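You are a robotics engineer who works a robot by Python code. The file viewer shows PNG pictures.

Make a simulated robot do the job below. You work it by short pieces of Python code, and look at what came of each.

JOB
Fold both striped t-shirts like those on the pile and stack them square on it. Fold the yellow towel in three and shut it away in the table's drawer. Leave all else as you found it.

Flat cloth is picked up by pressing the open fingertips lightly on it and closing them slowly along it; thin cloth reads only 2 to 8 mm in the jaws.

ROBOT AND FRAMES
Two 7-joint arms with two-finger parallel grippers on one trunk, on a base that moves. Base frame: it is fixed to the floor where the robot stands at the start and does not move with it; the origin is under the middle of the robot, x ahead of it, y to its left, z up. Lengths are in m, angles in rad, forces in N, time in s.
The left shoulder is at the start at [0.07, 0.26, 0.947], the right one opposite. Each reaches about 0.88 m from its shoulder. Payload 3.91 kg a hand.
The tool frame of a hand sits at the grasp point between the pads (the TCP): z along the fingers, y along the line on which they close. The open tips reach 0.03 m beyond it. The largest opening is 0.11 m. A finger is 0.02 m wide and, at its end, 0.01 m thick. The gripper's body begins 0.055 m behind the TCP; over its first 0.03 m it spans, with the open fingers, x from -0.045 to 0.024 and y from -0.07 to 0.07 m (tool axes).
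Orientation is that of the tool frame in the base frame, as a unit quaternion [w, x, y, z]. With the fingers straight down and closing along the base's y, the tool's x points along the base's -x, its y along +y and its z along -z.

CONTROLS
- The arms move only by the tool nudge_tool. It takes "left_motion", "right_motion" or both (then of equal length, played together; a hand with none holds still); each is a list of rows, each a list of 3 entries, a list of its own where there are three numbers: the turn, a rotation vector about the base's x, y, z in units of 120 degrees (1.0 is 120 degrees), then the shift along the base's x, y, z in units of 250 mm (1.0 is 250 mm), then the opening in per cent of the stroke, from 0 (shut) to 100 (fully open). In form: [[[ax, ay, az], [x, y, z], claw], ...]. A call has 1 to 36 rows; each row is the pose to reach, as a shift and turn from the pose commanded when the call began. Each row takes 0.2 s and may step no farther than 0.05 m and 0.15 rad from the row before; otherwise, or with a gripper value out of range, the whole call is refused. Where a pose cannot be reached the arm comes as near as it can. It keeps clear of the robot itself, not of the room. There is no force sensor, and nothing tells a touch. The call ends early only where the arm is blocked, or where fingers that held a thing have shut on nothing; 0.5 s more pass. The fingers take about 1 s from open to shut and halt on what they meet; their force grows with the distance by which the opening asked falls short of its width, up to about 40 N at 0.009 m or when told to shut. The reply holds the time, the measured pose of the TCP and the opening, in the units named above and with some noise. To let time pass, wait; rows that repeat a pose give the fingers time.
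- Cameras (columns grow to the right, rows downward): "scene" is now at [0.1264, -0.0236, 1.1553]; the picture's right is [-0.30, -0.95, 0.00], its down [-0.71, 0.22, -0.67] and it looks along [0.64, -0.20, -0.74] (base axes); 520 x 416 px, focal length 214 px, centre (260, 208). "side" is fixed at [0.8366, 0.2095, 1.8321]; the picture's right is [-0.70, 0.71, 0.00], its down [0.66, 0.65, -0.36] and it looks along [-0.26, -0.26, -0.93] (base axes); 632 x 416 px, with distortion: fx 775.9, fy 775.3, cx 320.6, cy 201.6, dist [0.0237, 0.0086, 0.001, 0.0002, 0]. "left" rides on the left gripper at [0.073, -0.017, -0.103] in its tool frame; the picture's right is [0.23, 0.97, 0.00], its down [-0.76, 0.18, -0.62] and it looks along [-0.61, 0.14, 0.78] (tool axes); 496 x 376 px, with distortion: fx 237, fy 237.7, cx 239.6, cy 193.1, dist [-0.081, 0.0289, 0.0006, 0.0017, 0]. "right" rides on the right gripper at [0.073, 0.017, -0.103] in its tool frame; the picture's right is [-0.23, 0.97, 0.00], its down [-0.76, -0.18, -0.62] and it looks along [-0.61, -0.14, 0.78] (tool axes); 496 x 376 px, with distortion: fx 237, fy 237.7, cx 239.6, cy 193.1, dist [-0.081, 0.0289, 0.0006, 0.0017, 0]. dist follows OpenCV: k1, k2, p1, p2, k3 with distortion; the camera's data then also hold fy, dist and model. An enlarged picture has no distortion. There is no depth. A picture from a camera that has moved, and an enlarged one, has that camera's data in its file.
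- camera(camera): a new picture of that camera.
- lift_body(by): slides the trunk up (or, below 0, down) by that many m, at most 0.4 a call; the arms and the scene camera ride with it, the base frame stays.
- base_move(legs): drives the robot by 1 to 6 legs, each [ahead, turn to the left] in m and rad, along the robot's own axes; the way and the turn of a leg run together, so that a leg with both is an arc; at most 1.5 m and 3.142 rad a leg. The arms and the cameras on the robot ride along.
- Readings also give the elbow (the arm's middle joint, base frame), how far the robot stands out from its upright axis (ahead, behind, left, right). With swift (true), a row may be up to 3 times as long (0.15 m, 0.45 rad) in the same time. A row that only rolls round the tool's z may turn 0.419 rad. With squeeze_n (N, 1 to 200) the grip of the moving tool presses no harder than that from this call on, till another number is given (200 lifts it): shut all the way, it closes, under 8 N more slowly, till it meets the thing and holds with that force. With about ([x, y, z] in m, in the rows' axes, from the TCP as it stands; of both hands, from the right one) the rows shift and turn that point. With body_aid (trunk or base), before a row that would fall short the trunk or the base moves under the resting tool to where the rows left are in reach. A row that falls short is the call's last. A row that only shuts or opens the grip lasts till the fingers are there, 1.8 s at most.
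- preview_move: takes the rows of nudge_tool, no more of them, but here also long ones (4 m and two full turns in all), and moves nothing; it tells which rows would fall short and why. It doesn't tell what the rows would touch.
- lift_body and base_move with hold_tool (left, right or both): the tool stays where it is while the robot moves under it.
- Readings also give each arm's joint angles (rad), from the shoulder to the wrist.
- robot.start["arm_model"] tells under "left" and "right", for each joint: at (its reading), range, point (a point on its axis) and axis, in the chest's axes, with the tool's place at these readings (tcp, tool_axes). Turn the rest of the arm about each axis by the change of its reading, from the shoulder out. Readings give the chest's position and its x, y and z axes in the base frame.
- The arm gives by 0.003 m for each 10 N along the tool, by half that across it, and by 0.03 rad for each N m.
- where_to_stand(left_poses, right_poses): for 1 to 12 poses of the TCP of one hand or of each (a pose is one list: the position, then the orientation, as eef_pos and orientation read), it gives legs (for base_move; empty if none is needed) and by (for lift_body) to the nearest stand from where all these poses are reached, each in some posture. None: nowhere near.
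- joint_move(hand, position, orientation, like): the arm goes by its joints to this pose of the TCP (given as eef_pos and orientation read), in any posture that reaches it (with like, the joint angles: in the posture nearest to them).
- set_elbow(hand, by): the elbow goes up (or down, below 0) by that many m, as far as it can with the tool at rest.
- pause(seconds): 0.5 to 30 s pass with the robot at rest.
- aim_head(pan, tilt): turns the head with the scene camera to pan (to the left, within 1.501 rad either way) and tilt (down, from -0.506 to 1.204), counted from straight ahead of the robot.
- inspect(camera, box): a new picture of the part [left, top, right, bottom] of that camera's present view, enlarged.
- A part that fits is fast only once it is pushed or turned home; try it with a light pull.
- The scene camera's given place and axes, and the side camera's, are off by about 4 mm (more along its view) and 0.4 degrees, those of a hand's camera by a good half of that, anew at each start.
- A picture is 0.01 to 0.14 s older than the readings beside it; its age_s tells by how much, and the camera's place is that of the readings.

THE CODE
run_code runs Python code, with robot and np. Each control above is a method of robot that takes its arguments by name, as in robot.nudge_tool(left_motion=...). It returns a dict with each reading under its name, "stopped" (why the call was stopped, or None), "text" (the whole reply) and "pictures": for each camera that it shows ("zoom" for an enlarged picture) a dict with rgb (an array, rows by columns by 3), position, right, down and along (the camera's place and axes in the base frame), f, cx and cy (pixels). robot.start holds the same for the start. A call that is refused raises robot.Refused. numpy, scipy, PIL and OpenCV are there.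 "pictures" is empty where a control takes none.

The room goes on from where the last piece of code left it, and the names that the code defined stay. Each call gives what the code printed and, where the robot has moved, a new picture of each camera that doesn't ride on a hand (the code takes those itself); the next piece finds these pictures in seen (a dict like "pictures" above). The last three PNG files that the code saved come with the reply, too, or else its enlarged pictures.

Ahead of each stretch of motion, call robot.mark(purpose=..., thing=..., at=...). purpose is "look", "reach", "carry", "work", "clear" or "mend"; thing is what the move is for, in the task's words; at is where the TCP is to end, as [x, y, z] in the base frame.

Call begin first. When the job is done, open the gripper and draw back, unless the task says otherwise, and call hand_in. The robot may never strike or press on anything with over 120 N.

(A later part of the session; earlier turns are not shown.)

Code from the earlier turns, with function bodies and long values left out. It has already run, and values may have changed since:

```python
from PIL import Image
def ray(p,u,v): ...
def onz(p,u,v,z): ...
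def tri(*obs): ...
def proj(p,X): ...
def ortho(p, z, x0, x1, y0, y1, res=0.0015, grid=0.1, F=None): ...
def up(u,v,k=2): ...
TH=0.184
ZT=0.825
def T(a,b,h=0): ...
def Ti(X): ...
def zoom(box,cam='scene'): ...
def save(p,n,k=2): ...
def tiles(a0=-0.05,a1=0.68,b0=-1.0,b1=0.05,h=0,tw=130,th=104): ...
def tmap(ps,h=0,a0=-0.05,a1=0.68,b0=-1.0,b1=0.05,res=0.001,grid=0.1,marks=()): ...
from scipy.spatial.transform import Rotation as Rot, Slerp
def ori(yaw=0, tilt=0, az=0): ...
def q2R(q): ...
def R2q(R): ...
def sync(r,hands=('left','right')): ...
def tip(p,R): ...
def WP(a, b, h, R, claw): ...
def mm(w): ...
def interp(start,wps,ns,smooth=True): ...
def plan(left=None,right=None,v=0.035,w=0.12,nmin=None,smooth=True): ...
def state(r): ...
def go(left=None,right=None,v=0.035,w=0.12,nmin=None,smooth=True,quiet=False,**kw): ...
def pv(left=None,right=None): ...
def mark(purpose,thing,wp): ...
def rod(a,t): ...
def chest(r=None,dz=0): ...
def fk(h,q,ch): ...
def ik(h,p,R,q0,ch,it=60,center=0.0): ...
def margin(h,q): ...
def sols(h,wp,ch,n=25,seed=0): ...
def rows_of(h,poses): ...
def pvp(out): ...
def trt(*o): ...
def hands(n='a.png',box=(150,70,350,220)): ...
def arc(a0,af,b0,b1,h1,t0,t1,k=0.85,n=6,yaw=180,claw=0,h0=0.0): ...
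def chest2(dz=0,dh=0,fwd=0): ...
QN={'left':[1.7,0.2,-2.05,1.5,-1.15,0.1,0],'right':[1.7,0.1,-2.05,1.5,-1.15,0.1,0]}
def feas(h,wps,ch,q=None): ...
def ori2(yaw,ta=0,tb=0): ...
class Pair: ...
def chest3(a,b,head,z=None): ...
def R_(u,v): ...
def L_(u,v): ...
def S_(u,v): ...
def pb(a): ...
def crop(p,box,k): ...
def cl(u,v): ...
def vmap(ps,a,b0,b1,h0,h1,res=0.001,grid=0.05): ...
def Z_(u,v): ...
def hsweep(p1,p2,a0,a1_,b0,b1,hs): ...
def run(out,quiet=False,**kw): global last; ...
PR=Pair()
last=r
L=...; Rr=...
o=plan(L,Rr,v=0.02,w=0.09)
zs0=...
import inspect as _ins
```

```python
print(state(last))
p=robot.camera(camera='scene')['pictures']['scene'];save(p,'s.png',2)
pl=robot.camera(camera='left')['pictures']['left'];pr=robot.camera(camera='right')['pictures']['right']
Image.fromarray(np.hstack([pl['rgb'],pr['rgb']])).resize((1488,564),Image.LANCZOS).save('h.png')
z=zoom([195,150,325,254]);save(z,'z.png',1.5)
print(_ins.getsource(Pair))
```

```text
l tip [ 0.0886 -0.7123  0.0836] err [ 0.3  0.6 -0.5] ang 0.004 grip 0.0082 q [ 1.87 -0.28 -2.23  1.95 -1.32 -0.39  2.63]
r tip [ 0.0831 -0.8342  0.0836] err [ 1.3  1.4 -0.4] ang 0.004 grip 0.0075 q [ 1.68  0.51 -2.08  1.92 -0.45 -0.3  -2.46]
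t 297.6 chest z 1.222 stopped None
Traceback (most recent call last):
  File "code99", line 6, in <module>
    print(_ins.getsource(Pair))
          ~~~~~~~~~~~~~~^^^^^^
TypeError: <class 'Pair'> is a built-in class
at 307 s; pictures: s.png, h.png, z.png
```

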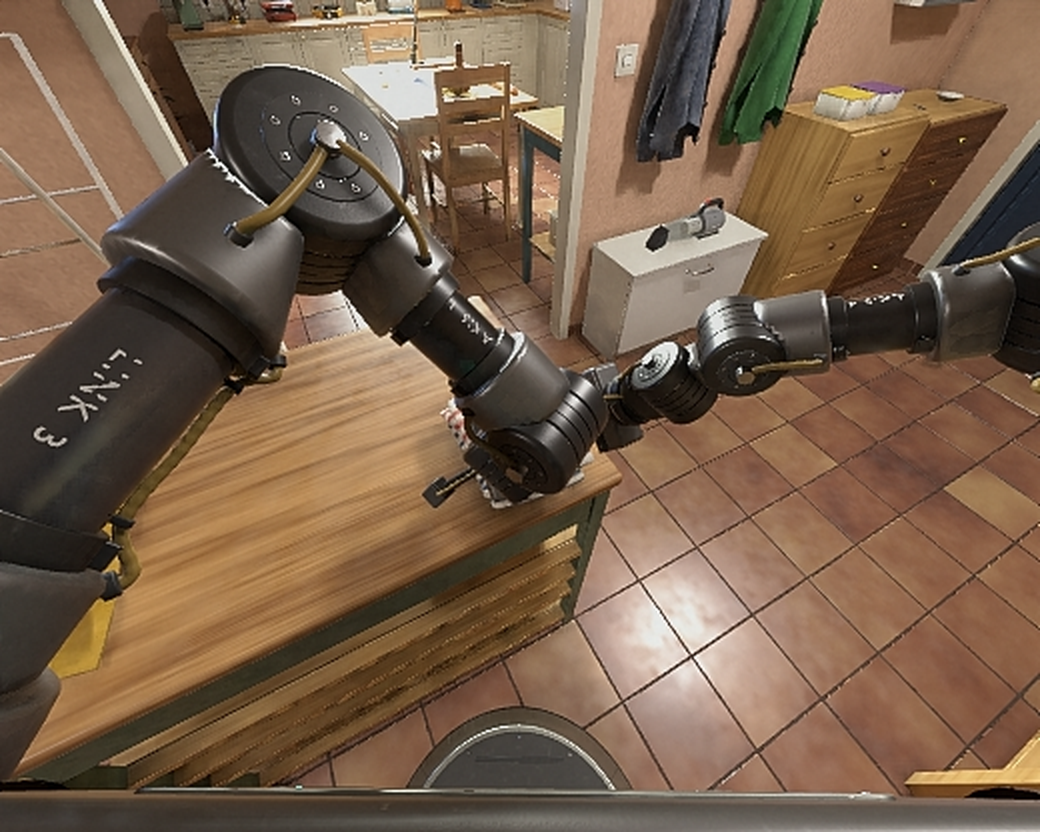

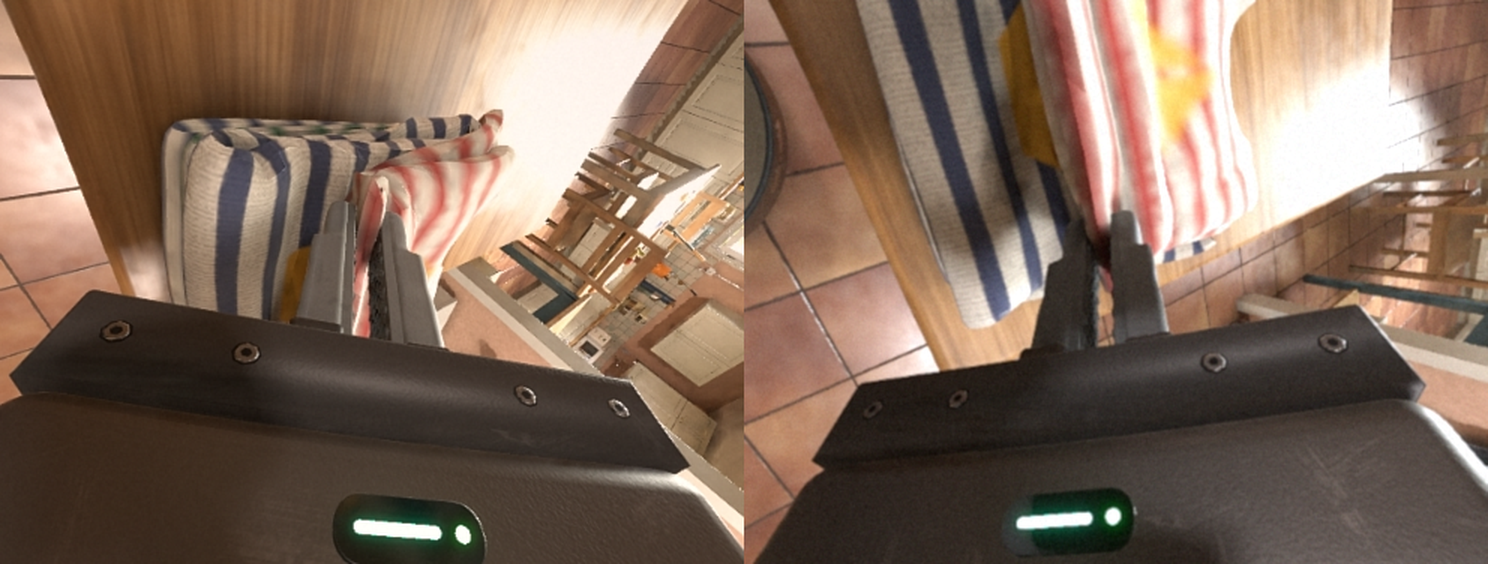

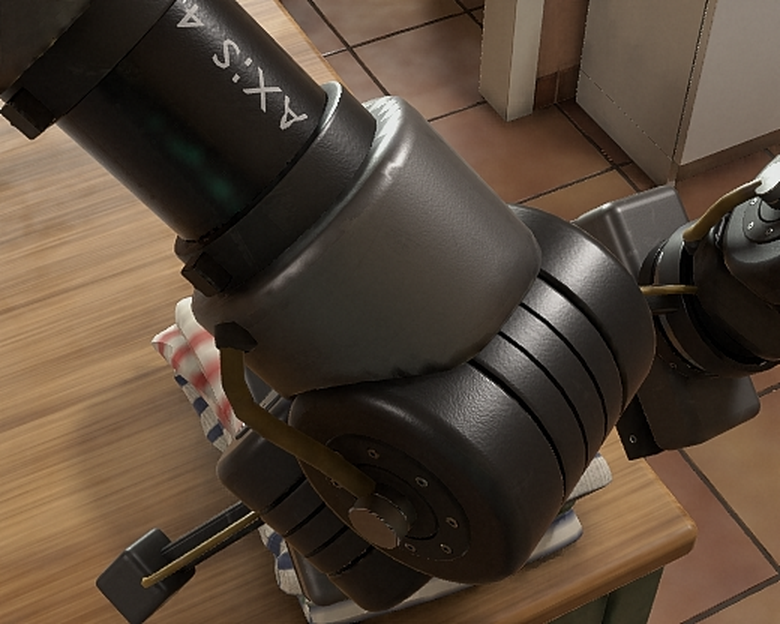

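```python
zl=zoom([90,40,370,250],'left');zr=zoom([90,0,380,230],'right')
save(zl,'zl.png',2);save(zr,'zr.png',2)
tmap([pl],0.06,-0.03,0.33,-0.92,-0.62,0.0005,0.05).save('m.png')
```

```text
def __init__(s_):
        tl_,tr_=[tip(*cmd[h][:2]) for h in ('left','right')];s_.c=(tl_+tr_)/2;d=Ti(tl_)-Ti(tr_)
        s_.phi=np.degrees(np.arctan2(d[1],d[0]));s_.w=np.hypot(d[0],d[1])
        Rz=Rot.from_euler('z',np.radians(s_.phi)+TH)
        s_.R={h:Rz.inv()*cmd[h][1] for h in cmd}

at 307 s; pictures: zl.png, zr.png, m.png
```

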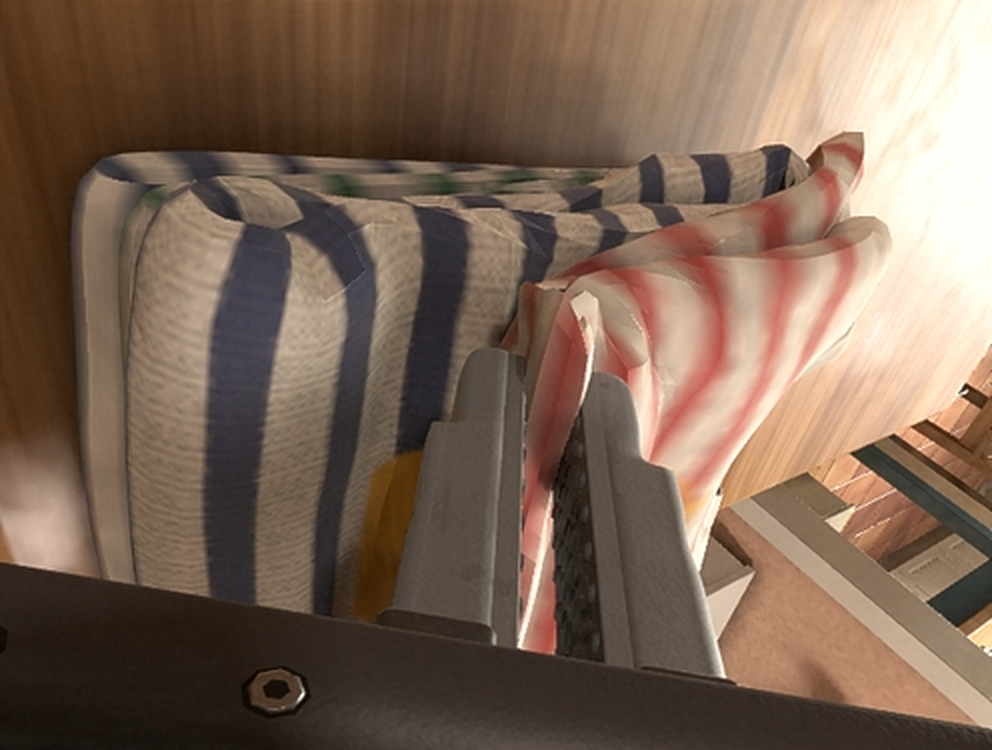

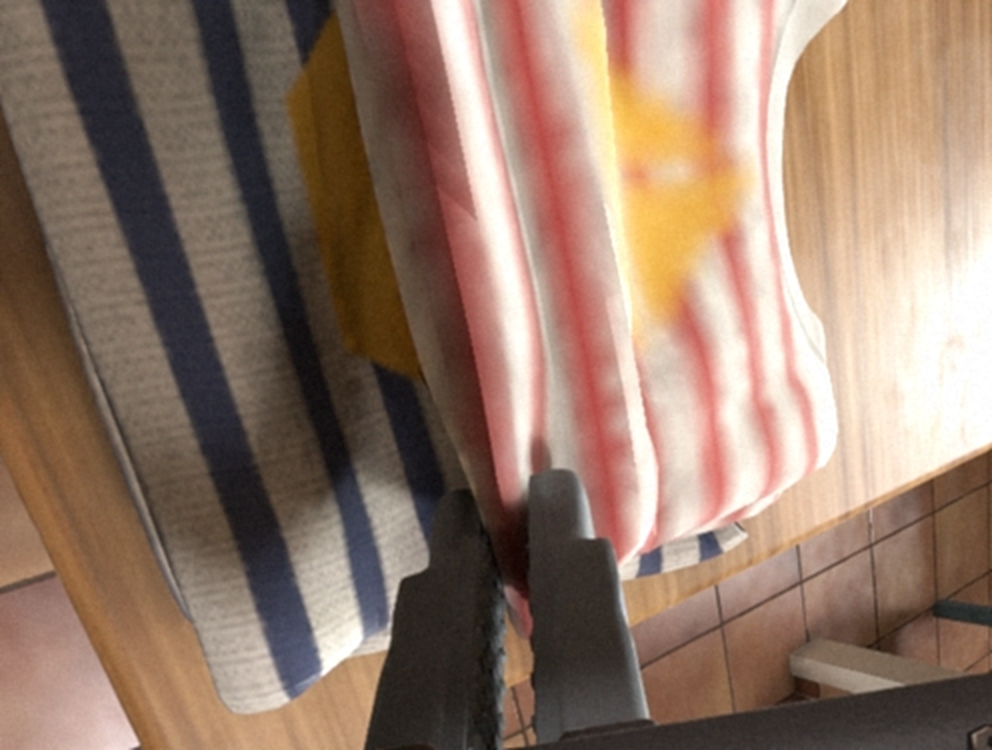

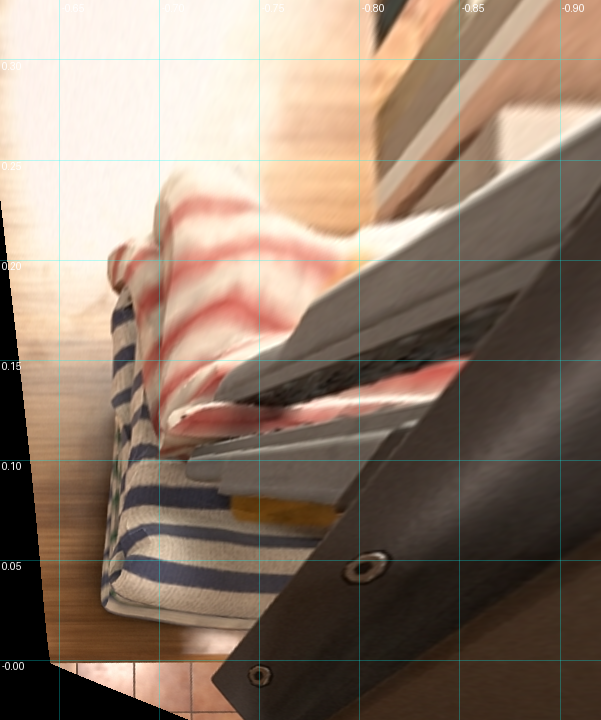

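```python
L,R=PR.path([(0.064,pb(0.064),0.077,87,-44)])
mark('carry','red striped t-shirt',L[-1])
go(L,R,v=0.012)
pl=robot.camera(camera='left')['pictures']['left'];pr=robot.camera(camera='right')['pictures']['right']
zl=zoom([90,40,370,250],'left');zr=zoom([90,0,380,230],'right')
save(zl,'zl.png',2);save(zr,'zr.png',2)
```

```text
l tip [ 0.0677 -0.7111  0.0771] err [0.4 0.8 0. ] ang 0.006 grip 0.0082 q [ 1.86 -0.33 -2.22  1.97 -1.35 -0.38  2.72]
r tip [ 0.062  -0.8333  0.0769] err [ 1.2  1.2 -0.1] ang 0.004 grip 0.0075 q [ 1.66  0.55 -2.09  1.99 -0.44 -0.36 -2.47]
t 308.0 chest z 1.223 stopped None
at 309 s; pictures: scene, side, zl.png, zr.png
```

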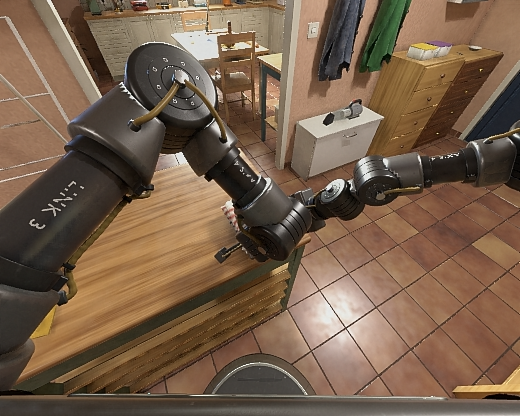

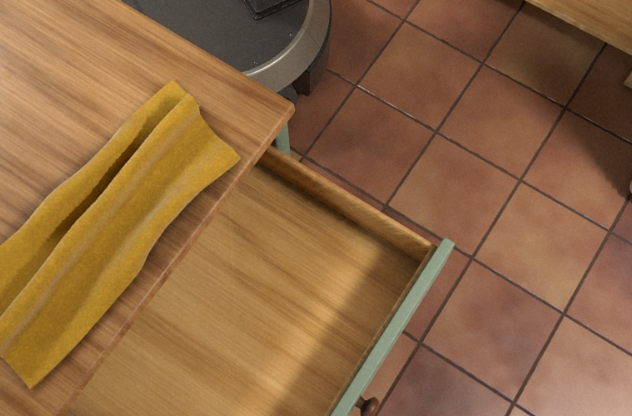

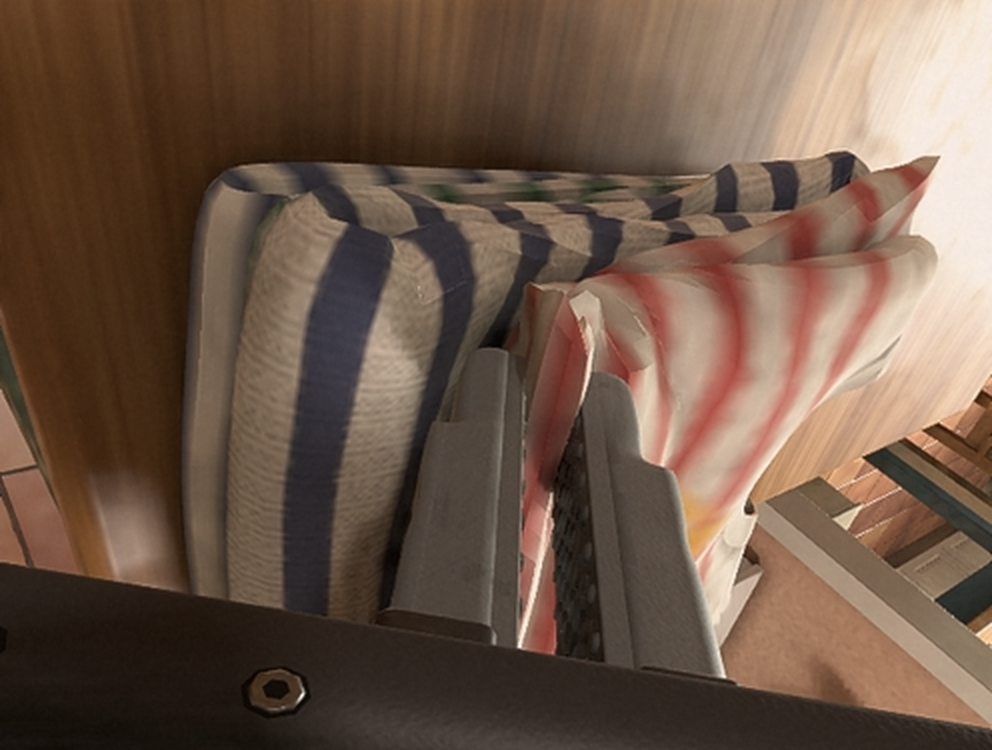

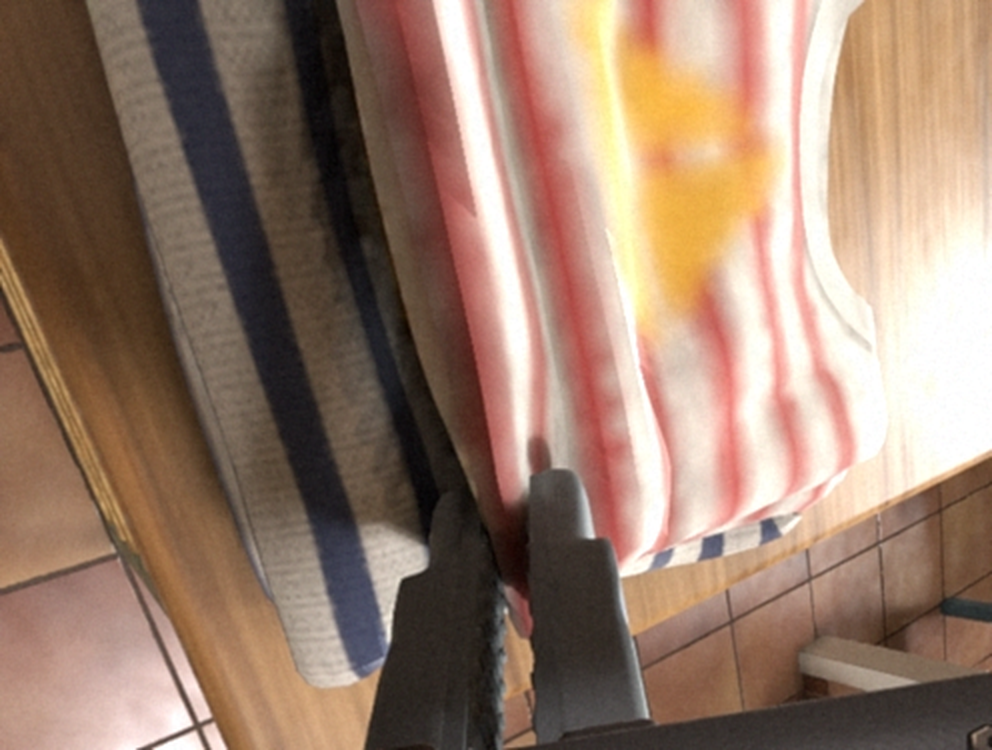

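```python
A=tmap([pl,zl],0.06,-0.03,0.33,-0.92,-0.62,0.0005,0.05);B=tmap([pr,zr],0.06,-0.03,0.33,-0.92,-0.62,0.0005,0.05)
Image.fromarray(np.hstack([np.array(A),np.array(B)])).save('m.png')
print(Ti(pl['position']),Ti(pr['position']))
for h in (0.04,0.05,0.06,0.07,0.08):
    print(h,[np.round(Ti(onz(zl,u/2,v/2,ZT+h))[:2],3) for u,v in [(938,157),(935,250),(850,153),(300,190)]],[np.round(Ti(onz(zr,u/2,v/2,ZT+h))[:2],3) for u,v in [(885,440),(800,520),(320,687),(805,150)]])
```

```text
[-0.0195 -0.6233  0.1679] [-0.0108 -0.804   0.2068]
0.04 [array([ 0.256, -0.688]), array([ 0.29 , -0.723]), array([ 0.204, -0.684]), array([ 0.04 , -0.682])] [array([ 0.241, -0.863]), array([ 0.192, -0.878]), array([ 0.021, -0.866]), array([ 0.209, -0.768])]
0.05 [array([ 0.234, -0.683]), array([ 0.266, -0.716]), array([ 0.186, -0.68 ]), array([ 0.036, -0.678])] [array([ 0.226, -0.86 ]), array([ 0.18 , -0.874]), array([ 0.019, -0.862]), array([ 0.196, -0.77 ])]
0.06 [array([ 0.213, -0.678]), array([ 0.242, -0.708]), array([ 0.169, -0.675]), array([ 0.031, -0.673])] [array([ 0.211, -0.856]), array([ 0.167, -0.869]), array([ 0.017, -0.858]), array([ 0.183, -0.773])]
0.07 [array([ 0.191, -0.673]), array([ 0.218, -0.7  ]), array([ 0.151, -0.67 ]), array([ 0.026, -0.668])] [array([ 0.196, -0.853]), array([ 0.155, -0.865]), array([ 0.015, -0.855]), array([ 0.17 , -0.775])]
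0.08 [array([ 0.17 , -0.668]), array([ 0.193, -0.692]), array([ 0.134, -0.665]), array([ 0.022, -0.664])] [array([ 0.18 , -0.849]), array([ 0.143, -0.86 ]), array([ 0.013, -0.851]), array([ 0.157, -0.777])]
at 309 s; pictures: m.png
```

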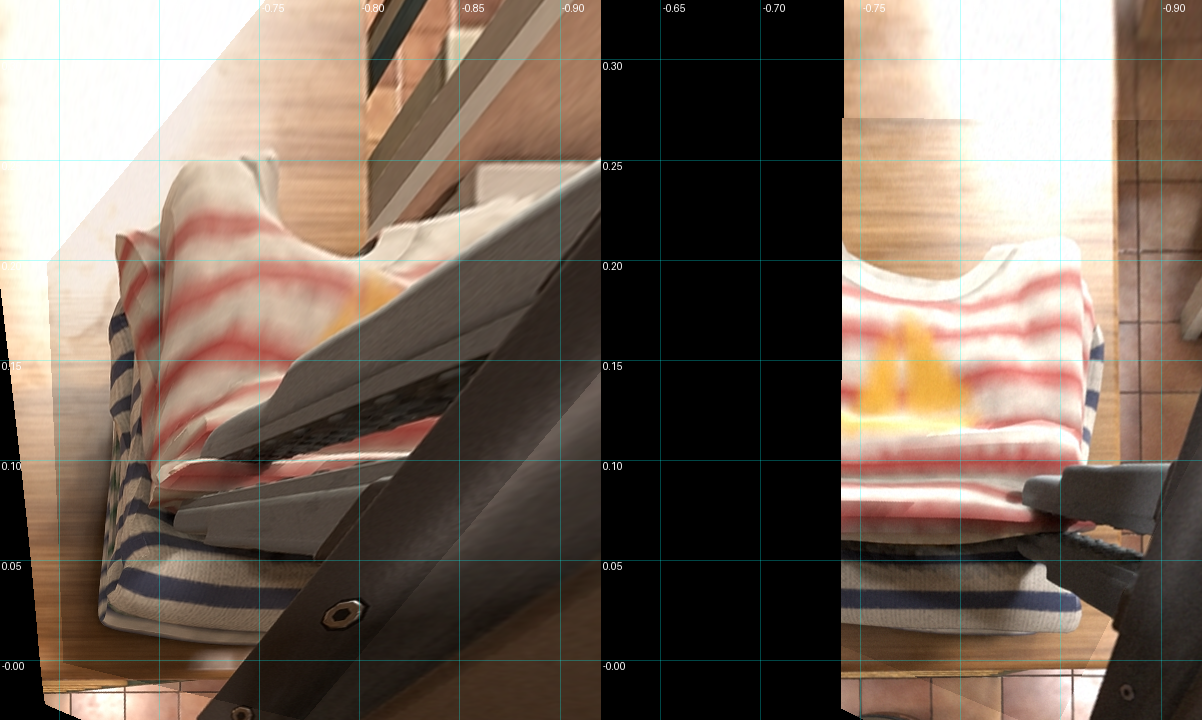

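```python
L,R=PR.path([(0.061,pb(0.061),0.075,87,-44),(0.061,pb(0.061),0.075,87,-44,mm(22)),(0.034,pb(.034),0.097,87,-36,mm(26))])
L+=[WP(0.04,-0.66,0.15,ori2(262,15,-12),mm(40)),WP(0.14,-0.50,0.19,ori2(225,12,-5),mm(60))]
R+=[WP(0.03,-0.85,0.15,ori2(262,18,12),mm(40)),WP(0.07,-0.92,0.21,ori2(225,18,12),mm(60))]
o=plan(L,R,v=[0.01,0.01,0.012,0.03,0.04],nmin=[1,3,3,2,2])
pvp(o)
```

```text
at 313 s; pictures: scene, side
```

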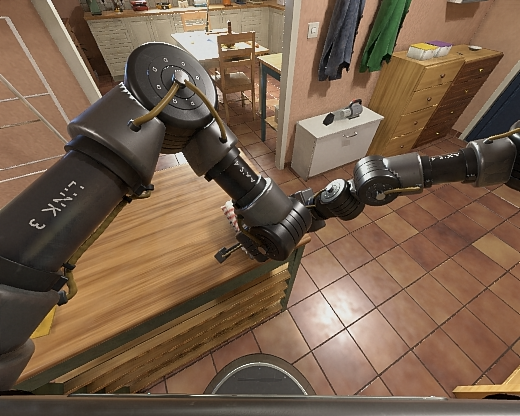

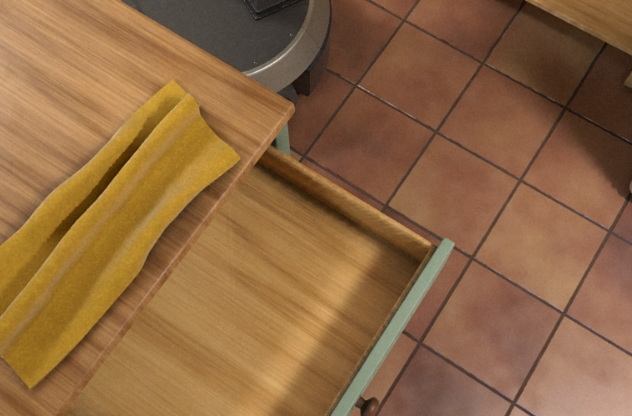

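```python
print(pvp(o))
```

```text
True
at 313 s; pictures: scene, side
```

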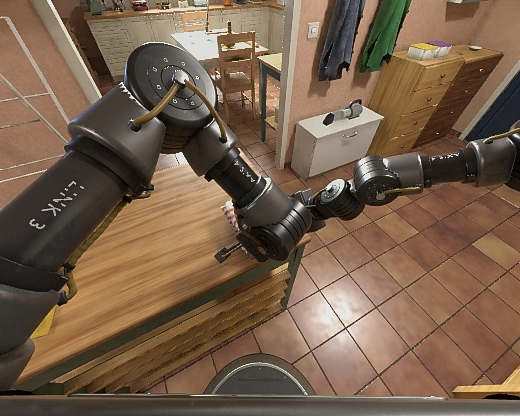

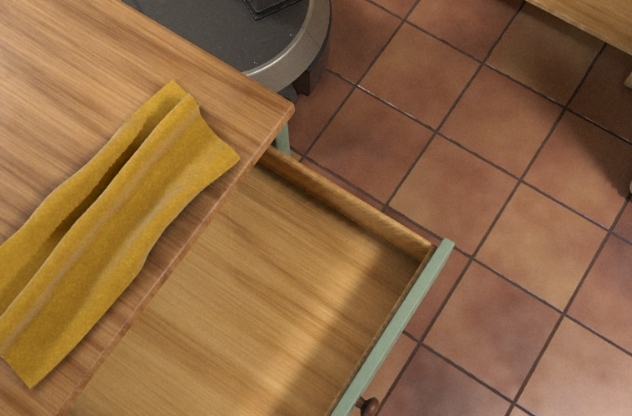

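```python
mark('clear','red striped t-shirt',L[-1])
run(o)
z=zoom([205,170,325,266]);save(z,'z.png',1.7)
pl=robot.camera(camera='left')['pictures']['left'];pr=robot.camera(camera='right')['pictures']['right']
Image.fromarray(np.hstack([pl['rgb'],pr['rgb']])).resize((1488,564),Image.LANCZOS).save('h.png')
tmap([z],0.07,-0.03,0.33,-0.92,-0.62,0.0005,0.05).save('m.png')
```

```text
l tip [ 0.141  -0.4987  0.1897] err [ 1.3  1.4 -0.2] ang 0.008 grip 0.0602 q [ 2.15  0.67 -2.07  2.3  -1.2   0.03  1.25]
r tip [ 0.0714 -0.9179  0.2102] err [1.6 2.1 0.2] ang 0.007 grip 0.0598 q [ 2.    0.5  -2.    1.71 -0.92  0.28 -1.54]
t 316.5 chest z 1.222 stopped None
at 317 s; pictures: scene, side, z.png, h.png, m.png
```

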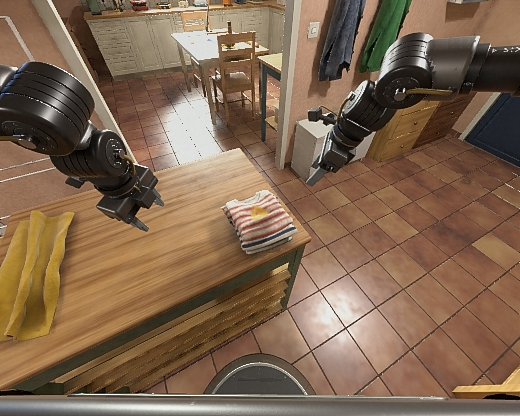

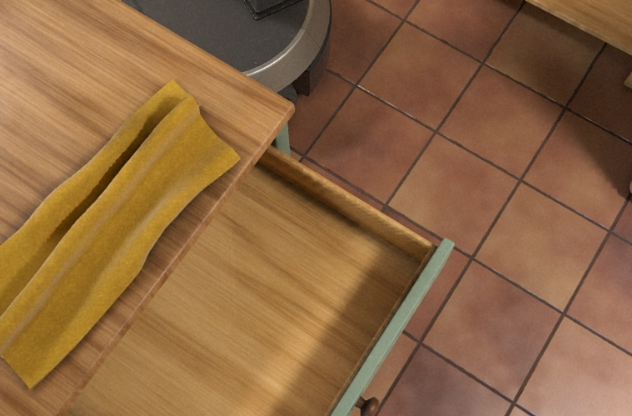

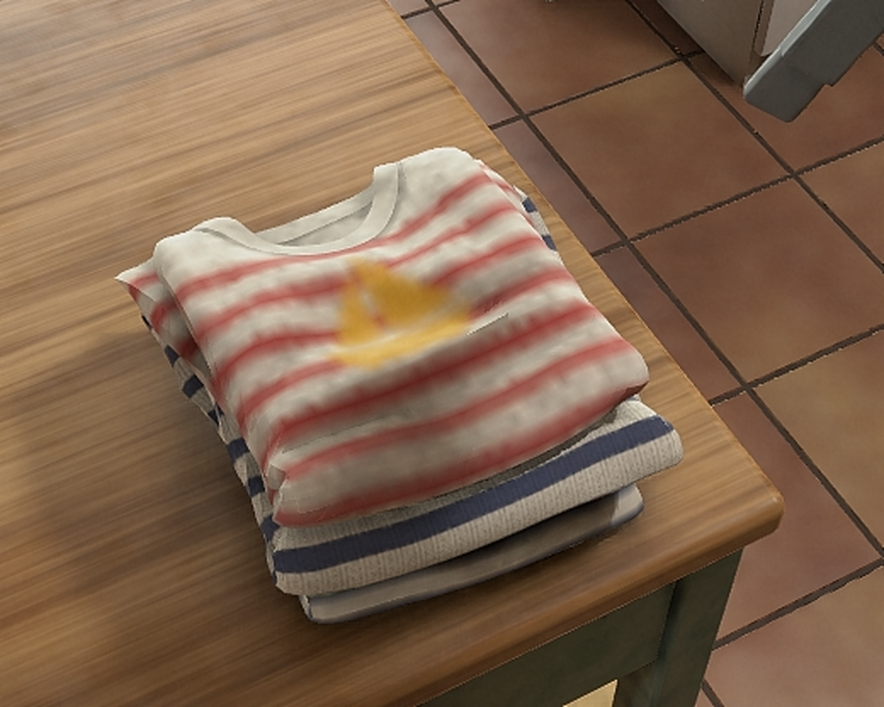

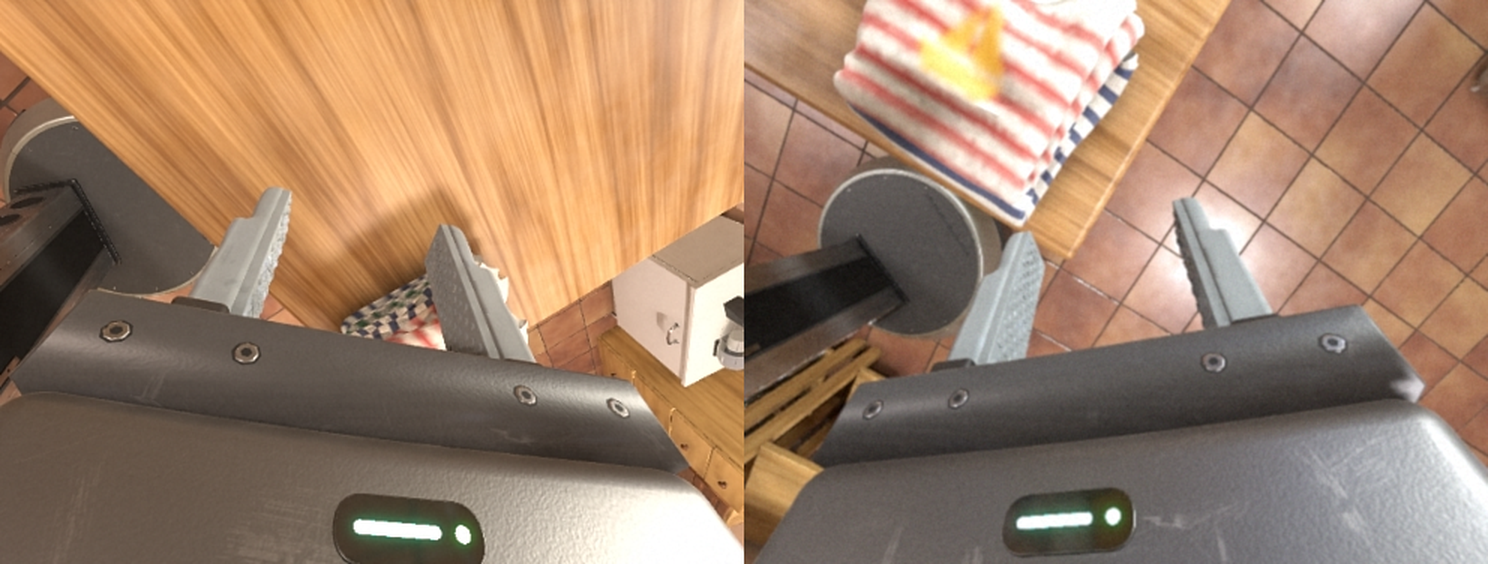

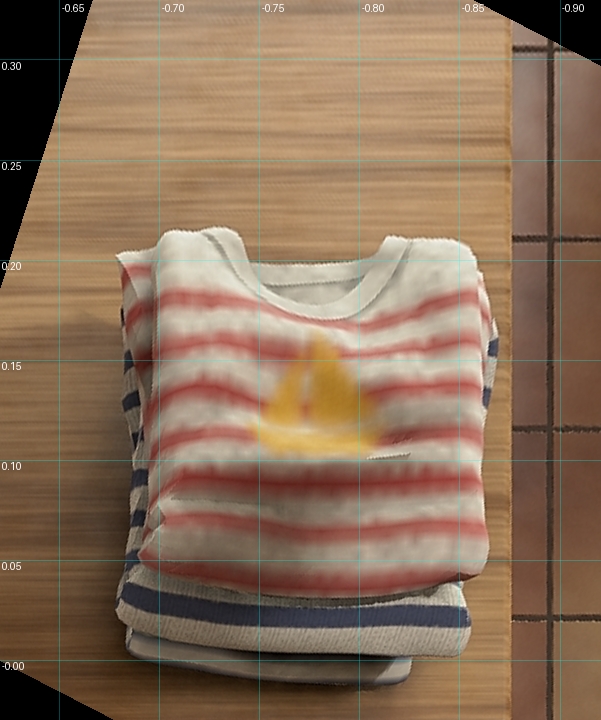

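```python
zr=zoom([40,0,290,190],'right')
A=tmap([pr,zr],0.06,-0.03,0.33,-0.92,-0.62,0.0005,0.05);A.save('m.png')
ps=robot.camera(camera='side')['pictures']['side']
zs=[zoom(b,'side') for b in ([100,60,260,200],[0,150,180,300],[0,270,160,410],[60,150,240,300])]
A=tmap([ps]+zs,0.0,0.0,0.6,-0.3,0.08,0.0007,0.05)
pc=robot.camera(camera='scene')['pictures']['scene']
zc=[zoom(b) for b in ([0,200,100,280],[0,270,100,350])]
B=tmap([pc]+zc,0.0,0.0,0.6,-0.3,0.08,0.0007,0.05)
Image.fromarray(np.hstack([np.array(A),np.array(B)])).save('t.png')
Image.fromarray(np.vstack([z['rgb'] for z in zc])).save('c.png')
```

```text
at 317 s; pictures: m.png, t.png, c.png
```

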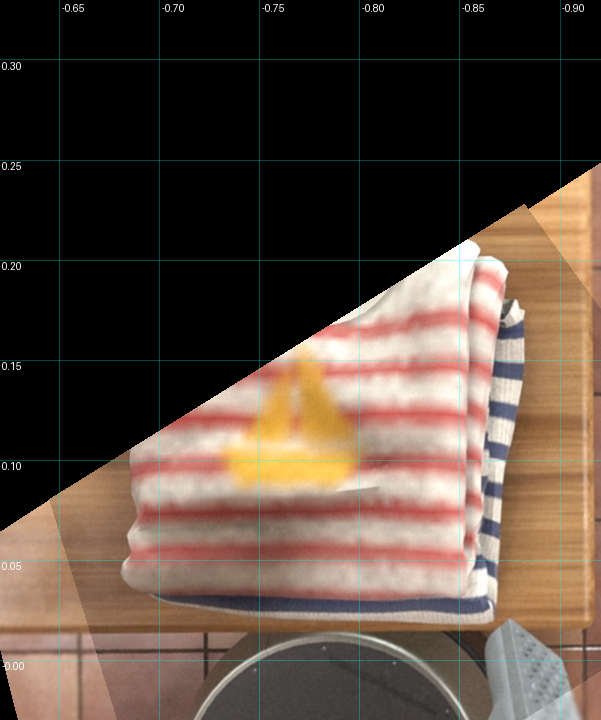

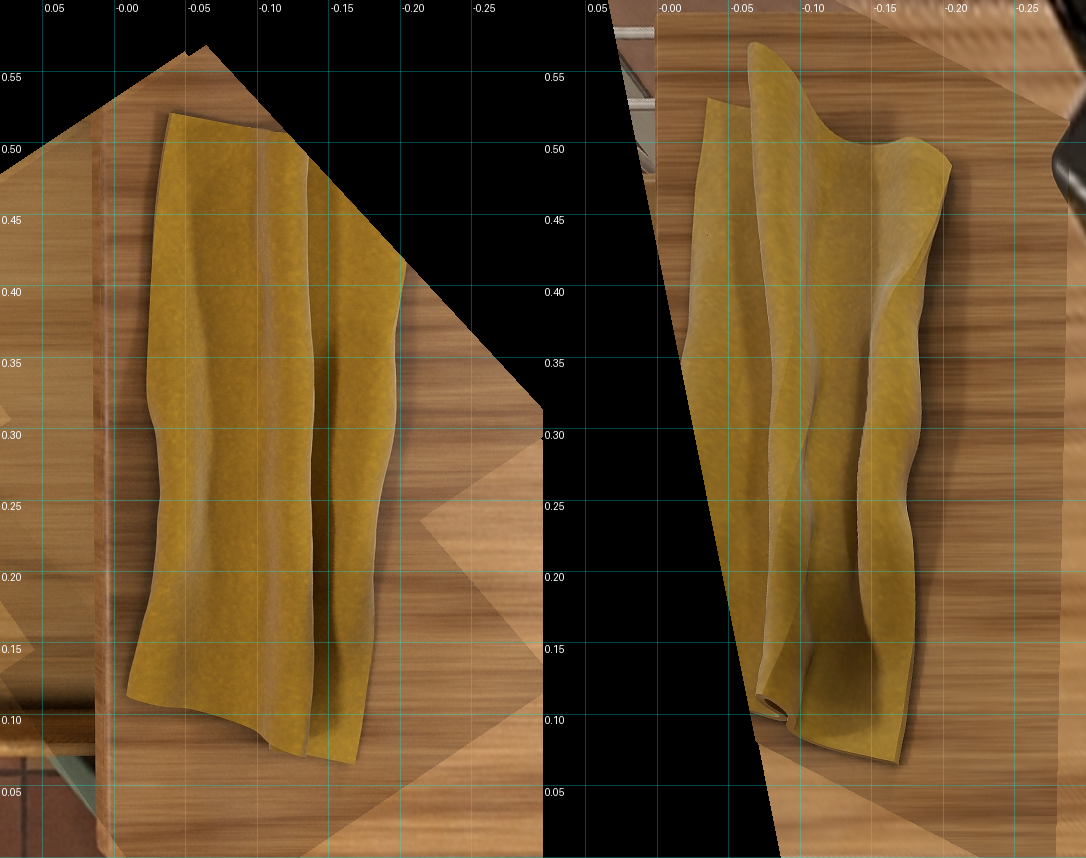

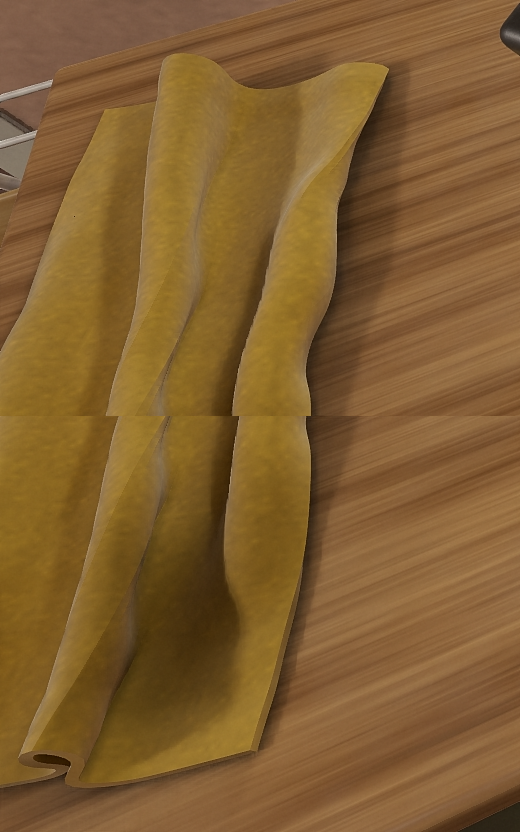

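```python
z1=zoom([140,70,260,180],'side');z2=zoom([100,160,220,270],'side');z3=zoom([0,290,120,400],'side');z4=zoom([50,220,170,330],'side')
def mos(zs,n,cols=2,k=1.0):
    H=max(z['rgb'].shape[0] for z in zs);Wd=max(z['rgb'].shape[1] for z in zs)
    rows=(len(zs)+cols-1)//cols
    im=np.zeros((H*rows,Wd*cols,3),np.uint8)
    for i,z in enumerate(zs):
        a=z['rgb'];im[(i//cols)*H:(i//cols)*H+a.shape[0],(i%cols)*Wd:(i%cols)*Wd+a.shape[1]]=a
    Image.fromarray(im).resize((int(im.shape[1]*k),int(im.shape[0]*k)),Image.LANCZOS).save(n);print(H,Wd)
mos([z1,z2,z3,z4],'s.png',2,1.2)
print(Ti(ps['position']),Ti(pc['position']))
```

```text
415 632
[0.4307 0.3435 1.0071] [-0.275  -0.5784  0.6048]
at 317 s; pictures: s.png
```

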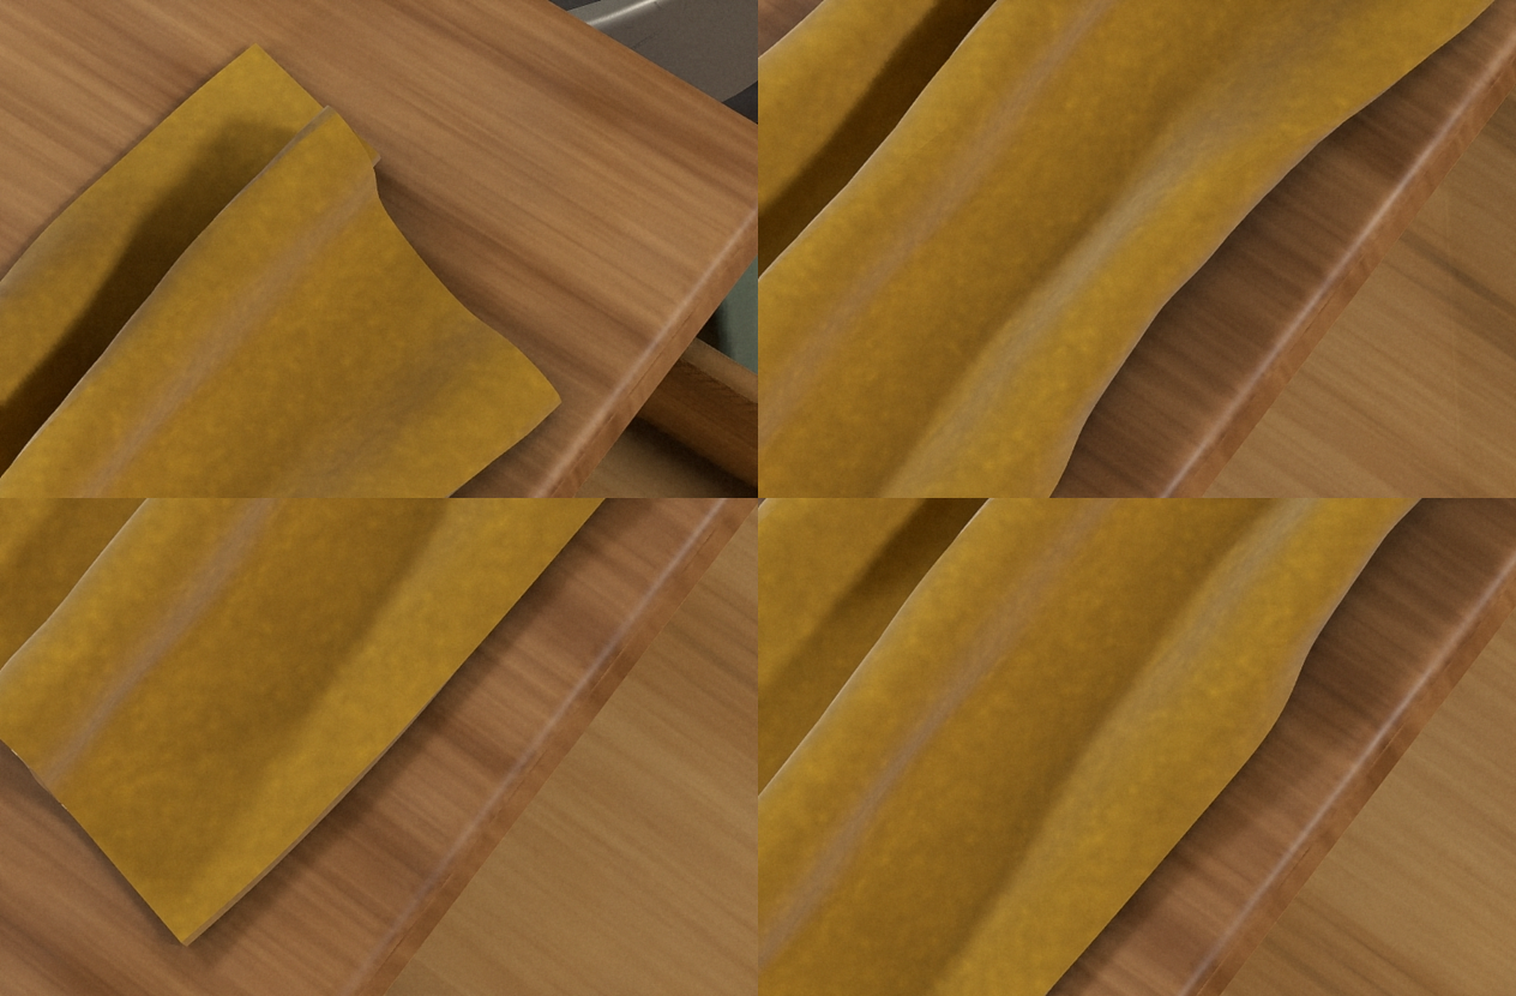

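```python
print(last['text'][:2500])
for k,v in last.items():
    if 'elbow' in k: print(k,Ti(np.array(v)))
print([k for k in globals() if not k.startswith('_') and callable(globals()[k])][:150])
```

```text
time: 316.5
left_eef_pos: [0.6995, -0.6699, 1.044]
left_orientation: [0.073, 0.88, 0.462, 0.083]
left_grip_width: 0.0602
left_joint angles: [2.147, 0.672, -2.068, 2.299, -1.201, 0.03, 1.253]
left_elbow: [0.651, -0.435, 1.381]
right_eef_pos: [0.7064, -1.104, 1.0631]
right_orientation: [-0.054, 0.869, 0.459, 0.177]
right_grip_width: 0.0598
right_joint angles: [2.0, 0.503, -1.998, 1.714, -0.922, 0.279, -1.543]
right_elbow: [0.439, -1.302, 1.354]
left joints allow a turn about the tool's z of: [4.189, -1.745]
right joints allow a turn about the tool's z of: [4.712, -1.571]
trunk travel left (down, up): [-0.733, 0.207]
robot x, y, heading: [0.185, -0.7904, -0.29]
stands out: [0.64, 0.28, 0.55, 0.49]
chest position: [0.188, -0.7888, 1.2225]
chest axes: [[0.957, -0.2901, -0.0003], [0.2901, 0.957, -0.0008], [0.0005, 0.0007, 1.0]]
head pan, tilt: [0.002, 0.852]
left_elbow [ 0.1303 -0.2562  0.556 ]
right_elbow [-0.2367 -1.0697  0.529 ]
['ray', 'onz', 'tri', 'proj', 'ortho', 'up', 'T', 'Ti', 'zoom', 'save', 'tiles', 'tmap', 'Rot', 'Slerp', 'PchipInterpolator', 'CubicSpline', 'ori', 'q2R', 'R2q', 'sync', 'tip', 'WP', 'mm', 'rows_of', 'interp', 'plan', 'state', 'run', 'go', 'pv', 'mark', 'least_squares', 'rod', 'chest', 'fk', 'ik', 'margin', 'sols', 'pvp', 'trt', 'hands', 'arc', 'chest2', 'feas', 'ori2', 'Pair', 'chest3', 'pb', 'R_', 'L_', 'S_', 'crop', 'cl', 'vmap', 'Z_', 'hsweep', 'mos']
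at 317 s; pictures: none, as the robot has not moved
```

```python
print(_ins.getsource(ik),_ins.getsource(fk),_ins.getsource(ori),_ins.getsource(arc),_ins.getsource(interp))
print({h:np.round(QN[h],2) for h in QN})
for h in ('left','right'): print([j['range'] for j in robot.start['arm_model'][h]['joints']] if 'joints' in robot.start['arm_model'][h] else robot.start['arm_model'][h].keys())
for bB in (-0.10,-0.15):
  for z in (1.22,1.32):
    ch=chest3(-0.30,bB,0,z)
    Lw=[WP(0.15,-0.02,0.15,ori2(259,5,-10),40),WP(0.135,-0.03,0,ori2(259,0,-6),40),WP(0.17,-0.04,0.15,ori2(270,10,-5),0),WP(0.28,-0.05,0.33,ori2(270,20,-5),0),WP(0.34,-0.05,0.43,ori2(270,30,-5),0),WP(0.2,-0.05,0.25,ori2(270,30,-5),0),WP(0.06,-0.05,0.15,ori2(270,15,-5),0),WP(0.2,-0.05,0.02,ori2(270,-30,-5),0),WP(0.34,-0.05,0.0,ori2(270,3,-5),0),WP(0.07,-0.05,0.03,ori2(270,35,-5),0)]
    Rw=[WP(0.11,-0.16,0.15,ori2(79,5,10),40),WP(0.09,-0.155,0,ori2(79,0,6),40),WP(0.17,-0.26,0.15,ori2(90,10,5),0),WP(0.28,-0.29,0.33,ori2(90,20,5),0),WP(0.34,-0.29,0.43,ori2(90,30,5),0),WP(0.2,-0.29,0.25,ori2(90,30,5),0),WP(0.06,-0.29,0.15,ori2(90,15,5),0),WP(0.2,-0.29,0.02,ori2(90,-30,5),0),WP(0.34,-0.29,0.0,ori2(90,3,5),0),WP(0.07,-0.29,0.03,ori2(90,35,5),0)]
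    print(bB,z);print(' L',feas('left',Lw,ch));print(' R',feas('right',Rw,ch))
```

```text
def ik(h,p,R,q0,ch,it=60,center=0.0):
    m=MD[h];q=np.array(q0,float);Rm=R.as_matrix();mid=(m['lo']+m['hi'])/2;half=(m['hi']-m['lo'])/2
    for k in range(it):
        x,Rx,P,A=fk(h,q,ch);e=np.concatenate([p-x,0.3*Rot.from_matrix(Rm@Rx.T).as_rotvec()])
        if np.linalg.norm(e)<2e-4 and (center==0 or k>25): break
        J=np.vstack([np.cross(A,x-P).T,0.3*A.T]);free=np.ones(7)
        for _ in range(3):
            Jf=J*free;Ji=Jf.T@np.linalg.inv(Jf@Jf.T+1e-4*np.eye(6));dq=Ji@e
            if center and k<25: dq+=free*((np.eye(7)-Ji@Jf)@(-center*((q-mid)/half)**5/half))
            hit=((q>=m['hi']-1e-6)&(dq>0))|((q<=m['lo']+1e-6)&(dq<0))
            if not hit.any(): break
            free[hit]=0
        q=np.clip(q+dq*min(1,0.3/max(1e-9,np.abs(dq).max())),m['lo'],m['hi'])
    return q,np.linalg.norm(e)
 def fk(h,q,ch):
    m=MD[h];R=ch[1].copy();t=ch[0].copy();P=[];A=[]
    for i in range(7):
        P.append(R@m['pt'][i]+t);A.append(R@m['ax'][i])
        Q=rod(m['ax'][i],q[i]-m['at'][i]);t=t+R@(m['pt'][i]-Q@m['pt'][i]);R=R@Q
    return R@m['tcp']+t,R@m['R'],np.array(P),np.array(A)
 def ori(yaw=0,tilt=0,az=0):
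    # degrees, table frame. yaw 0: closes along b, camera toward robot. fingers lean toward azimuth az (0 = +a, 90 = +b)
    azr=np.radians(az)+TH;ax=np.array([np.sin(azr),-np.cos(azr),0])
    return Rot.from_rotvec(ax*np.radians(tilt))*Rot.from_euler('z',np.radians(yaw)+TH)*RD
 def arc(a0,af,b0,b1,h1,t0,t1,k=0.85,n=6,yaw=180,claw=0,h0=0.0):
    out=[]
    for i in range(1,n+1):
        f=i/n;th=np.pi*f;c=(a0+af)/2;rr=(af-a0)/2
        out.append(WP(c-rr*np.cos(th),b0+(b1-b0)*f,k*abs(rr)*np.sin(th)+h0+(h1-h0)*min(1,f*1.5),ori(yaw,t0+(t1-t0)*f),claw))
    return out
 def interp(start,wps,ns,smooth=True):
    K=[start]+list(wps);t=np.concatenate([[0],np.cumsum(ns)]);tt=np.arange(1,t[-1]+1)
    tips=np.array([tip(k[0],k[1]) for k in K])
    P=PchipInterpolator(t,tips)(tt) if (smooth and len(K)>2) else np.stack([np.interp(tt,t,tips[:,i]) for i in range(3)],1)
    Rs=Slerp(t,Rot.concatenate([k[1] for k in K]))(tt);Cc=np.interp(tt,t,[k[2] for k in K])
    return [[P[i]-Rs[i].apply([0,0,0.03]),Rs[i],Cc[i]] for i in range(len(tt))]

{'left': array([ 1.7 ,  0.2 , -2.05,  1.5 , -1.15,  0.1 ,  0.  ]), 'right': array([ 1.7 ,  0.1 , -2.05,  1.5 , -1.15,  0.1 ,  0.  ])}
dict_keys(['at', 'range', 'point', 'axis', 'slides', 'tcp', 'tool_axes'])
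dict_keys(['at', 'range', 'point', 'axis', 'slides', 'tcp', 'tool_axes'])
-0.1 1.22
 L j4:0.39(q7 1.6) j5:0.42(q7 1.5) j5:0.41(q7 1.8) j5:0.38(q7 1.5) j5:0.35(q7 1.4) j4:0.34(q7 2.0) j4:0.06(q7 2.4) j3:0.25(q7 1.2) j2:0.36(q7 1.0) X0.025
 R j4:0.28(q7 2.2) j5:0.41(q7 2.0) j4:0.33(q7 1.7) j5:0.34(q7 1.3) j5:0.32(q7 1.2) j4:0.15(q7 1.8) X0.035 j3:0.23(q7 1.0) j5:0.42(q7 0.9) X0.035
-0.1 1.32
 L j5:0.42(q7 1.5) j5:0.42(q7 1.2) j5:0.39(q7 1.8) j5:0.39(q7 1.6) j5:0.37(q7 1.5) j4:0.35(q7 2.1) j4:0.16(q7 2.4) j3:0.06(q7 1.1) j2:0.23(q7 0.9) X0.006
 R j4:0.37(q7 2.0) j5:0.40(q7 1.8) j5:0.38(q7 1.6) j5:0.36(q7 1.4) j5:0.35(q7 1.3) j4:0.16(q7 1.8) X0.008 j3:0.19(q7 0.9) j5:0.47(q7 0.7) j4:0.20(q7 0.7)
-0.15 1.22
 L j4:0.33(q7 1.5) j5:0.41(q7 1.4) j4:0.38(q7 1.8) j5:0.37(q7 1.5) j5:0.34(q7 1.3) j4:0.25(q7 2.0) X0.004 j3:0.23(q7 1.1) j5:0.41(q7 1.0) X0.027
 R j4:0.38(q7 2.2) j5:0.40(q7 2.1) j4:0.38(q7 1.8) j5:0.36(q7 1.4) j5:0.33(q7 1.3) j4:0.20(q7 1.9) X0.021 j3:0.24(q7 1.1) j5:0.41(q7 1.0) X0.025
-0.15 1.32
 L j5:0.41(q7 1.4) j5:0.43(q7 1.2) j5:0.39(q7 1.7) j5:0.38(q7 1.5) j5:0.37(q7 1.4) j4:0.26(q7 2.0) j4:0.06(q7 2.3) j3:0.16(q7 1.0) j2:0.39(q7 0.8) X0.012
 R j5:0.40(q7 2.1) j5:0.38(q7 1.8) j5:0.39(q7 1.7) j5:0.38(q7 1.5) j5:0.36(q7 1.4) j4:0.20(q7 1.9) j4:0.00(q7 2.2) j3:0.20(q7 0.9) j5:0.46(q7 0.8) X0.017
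at 317 s; pictures: none, as the robot has not moved
```

```python
def basepose(r=None):
    r=last if r is None else r
    x,y,hd=r['robot x, y, heading'];p=Ti(np.array([x,y,0.]));return p[0],p[1],np.degrees(hd-TH)
def relocate(wp,fut,now=None):
    # pose that becomes wp once the base has gone from now to fut
    now=basepose() if now is None else now
    Rz=Rot.from_euler('z',np.radians(now[2]-fut[2]));o0=T(now[0],now[1],0);o1=T(fut[0],fut[1],0)
    return [o0+Rz.apply(wp[0]-o1),Rz*wp[1],wp[2]]
FUT=(-0.305,-0.14,0)
print(basepose())
L=[relocate(WP(0.20,-0.02,0.17,ori2(240,8,-8),mm(42)),FUT)];R=[relocate(WP(0.18,-0.21,0.17,ori2(125,8,8),mm(42)),FUT)]
print(Ti(tip(*L[0][:2])),Ti(tip(*R[0][:2])))
o=plan(L,R,v=0.04,w=0.14);print(len(o['left']),pvp(o))
ch=chest3(*basepose())
for h,w in (('left',L[0]),('right',R[0])):
    q,e=ik(h,w[0],w[1],last[h+'_joint angles'],ch);P=fk(h,q,ch)[2];print(h,np.round(q,2),np.round(ch[1].T@(P[3]-ch[0]),3))
```

```text
(np.float64(-0.3928287434385364), np.float64(-0.5203096561937905), np.float64(-27.15819948920102))
[ 0.1113 -0.644   0.17  ] [ 0.0067 -0.804   0.17  ]
16 True
left [ 1.99  0.39 -1.98  2.   -1.05  0.12  1.08] [0.404 0.377 0.137]
right [ 1.88  0.3  -1.77  1.99 -1.23  0.06  1.1 ] [ 0.425 -0.342  0.105]
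at 317 s; pictures: scene, side
```

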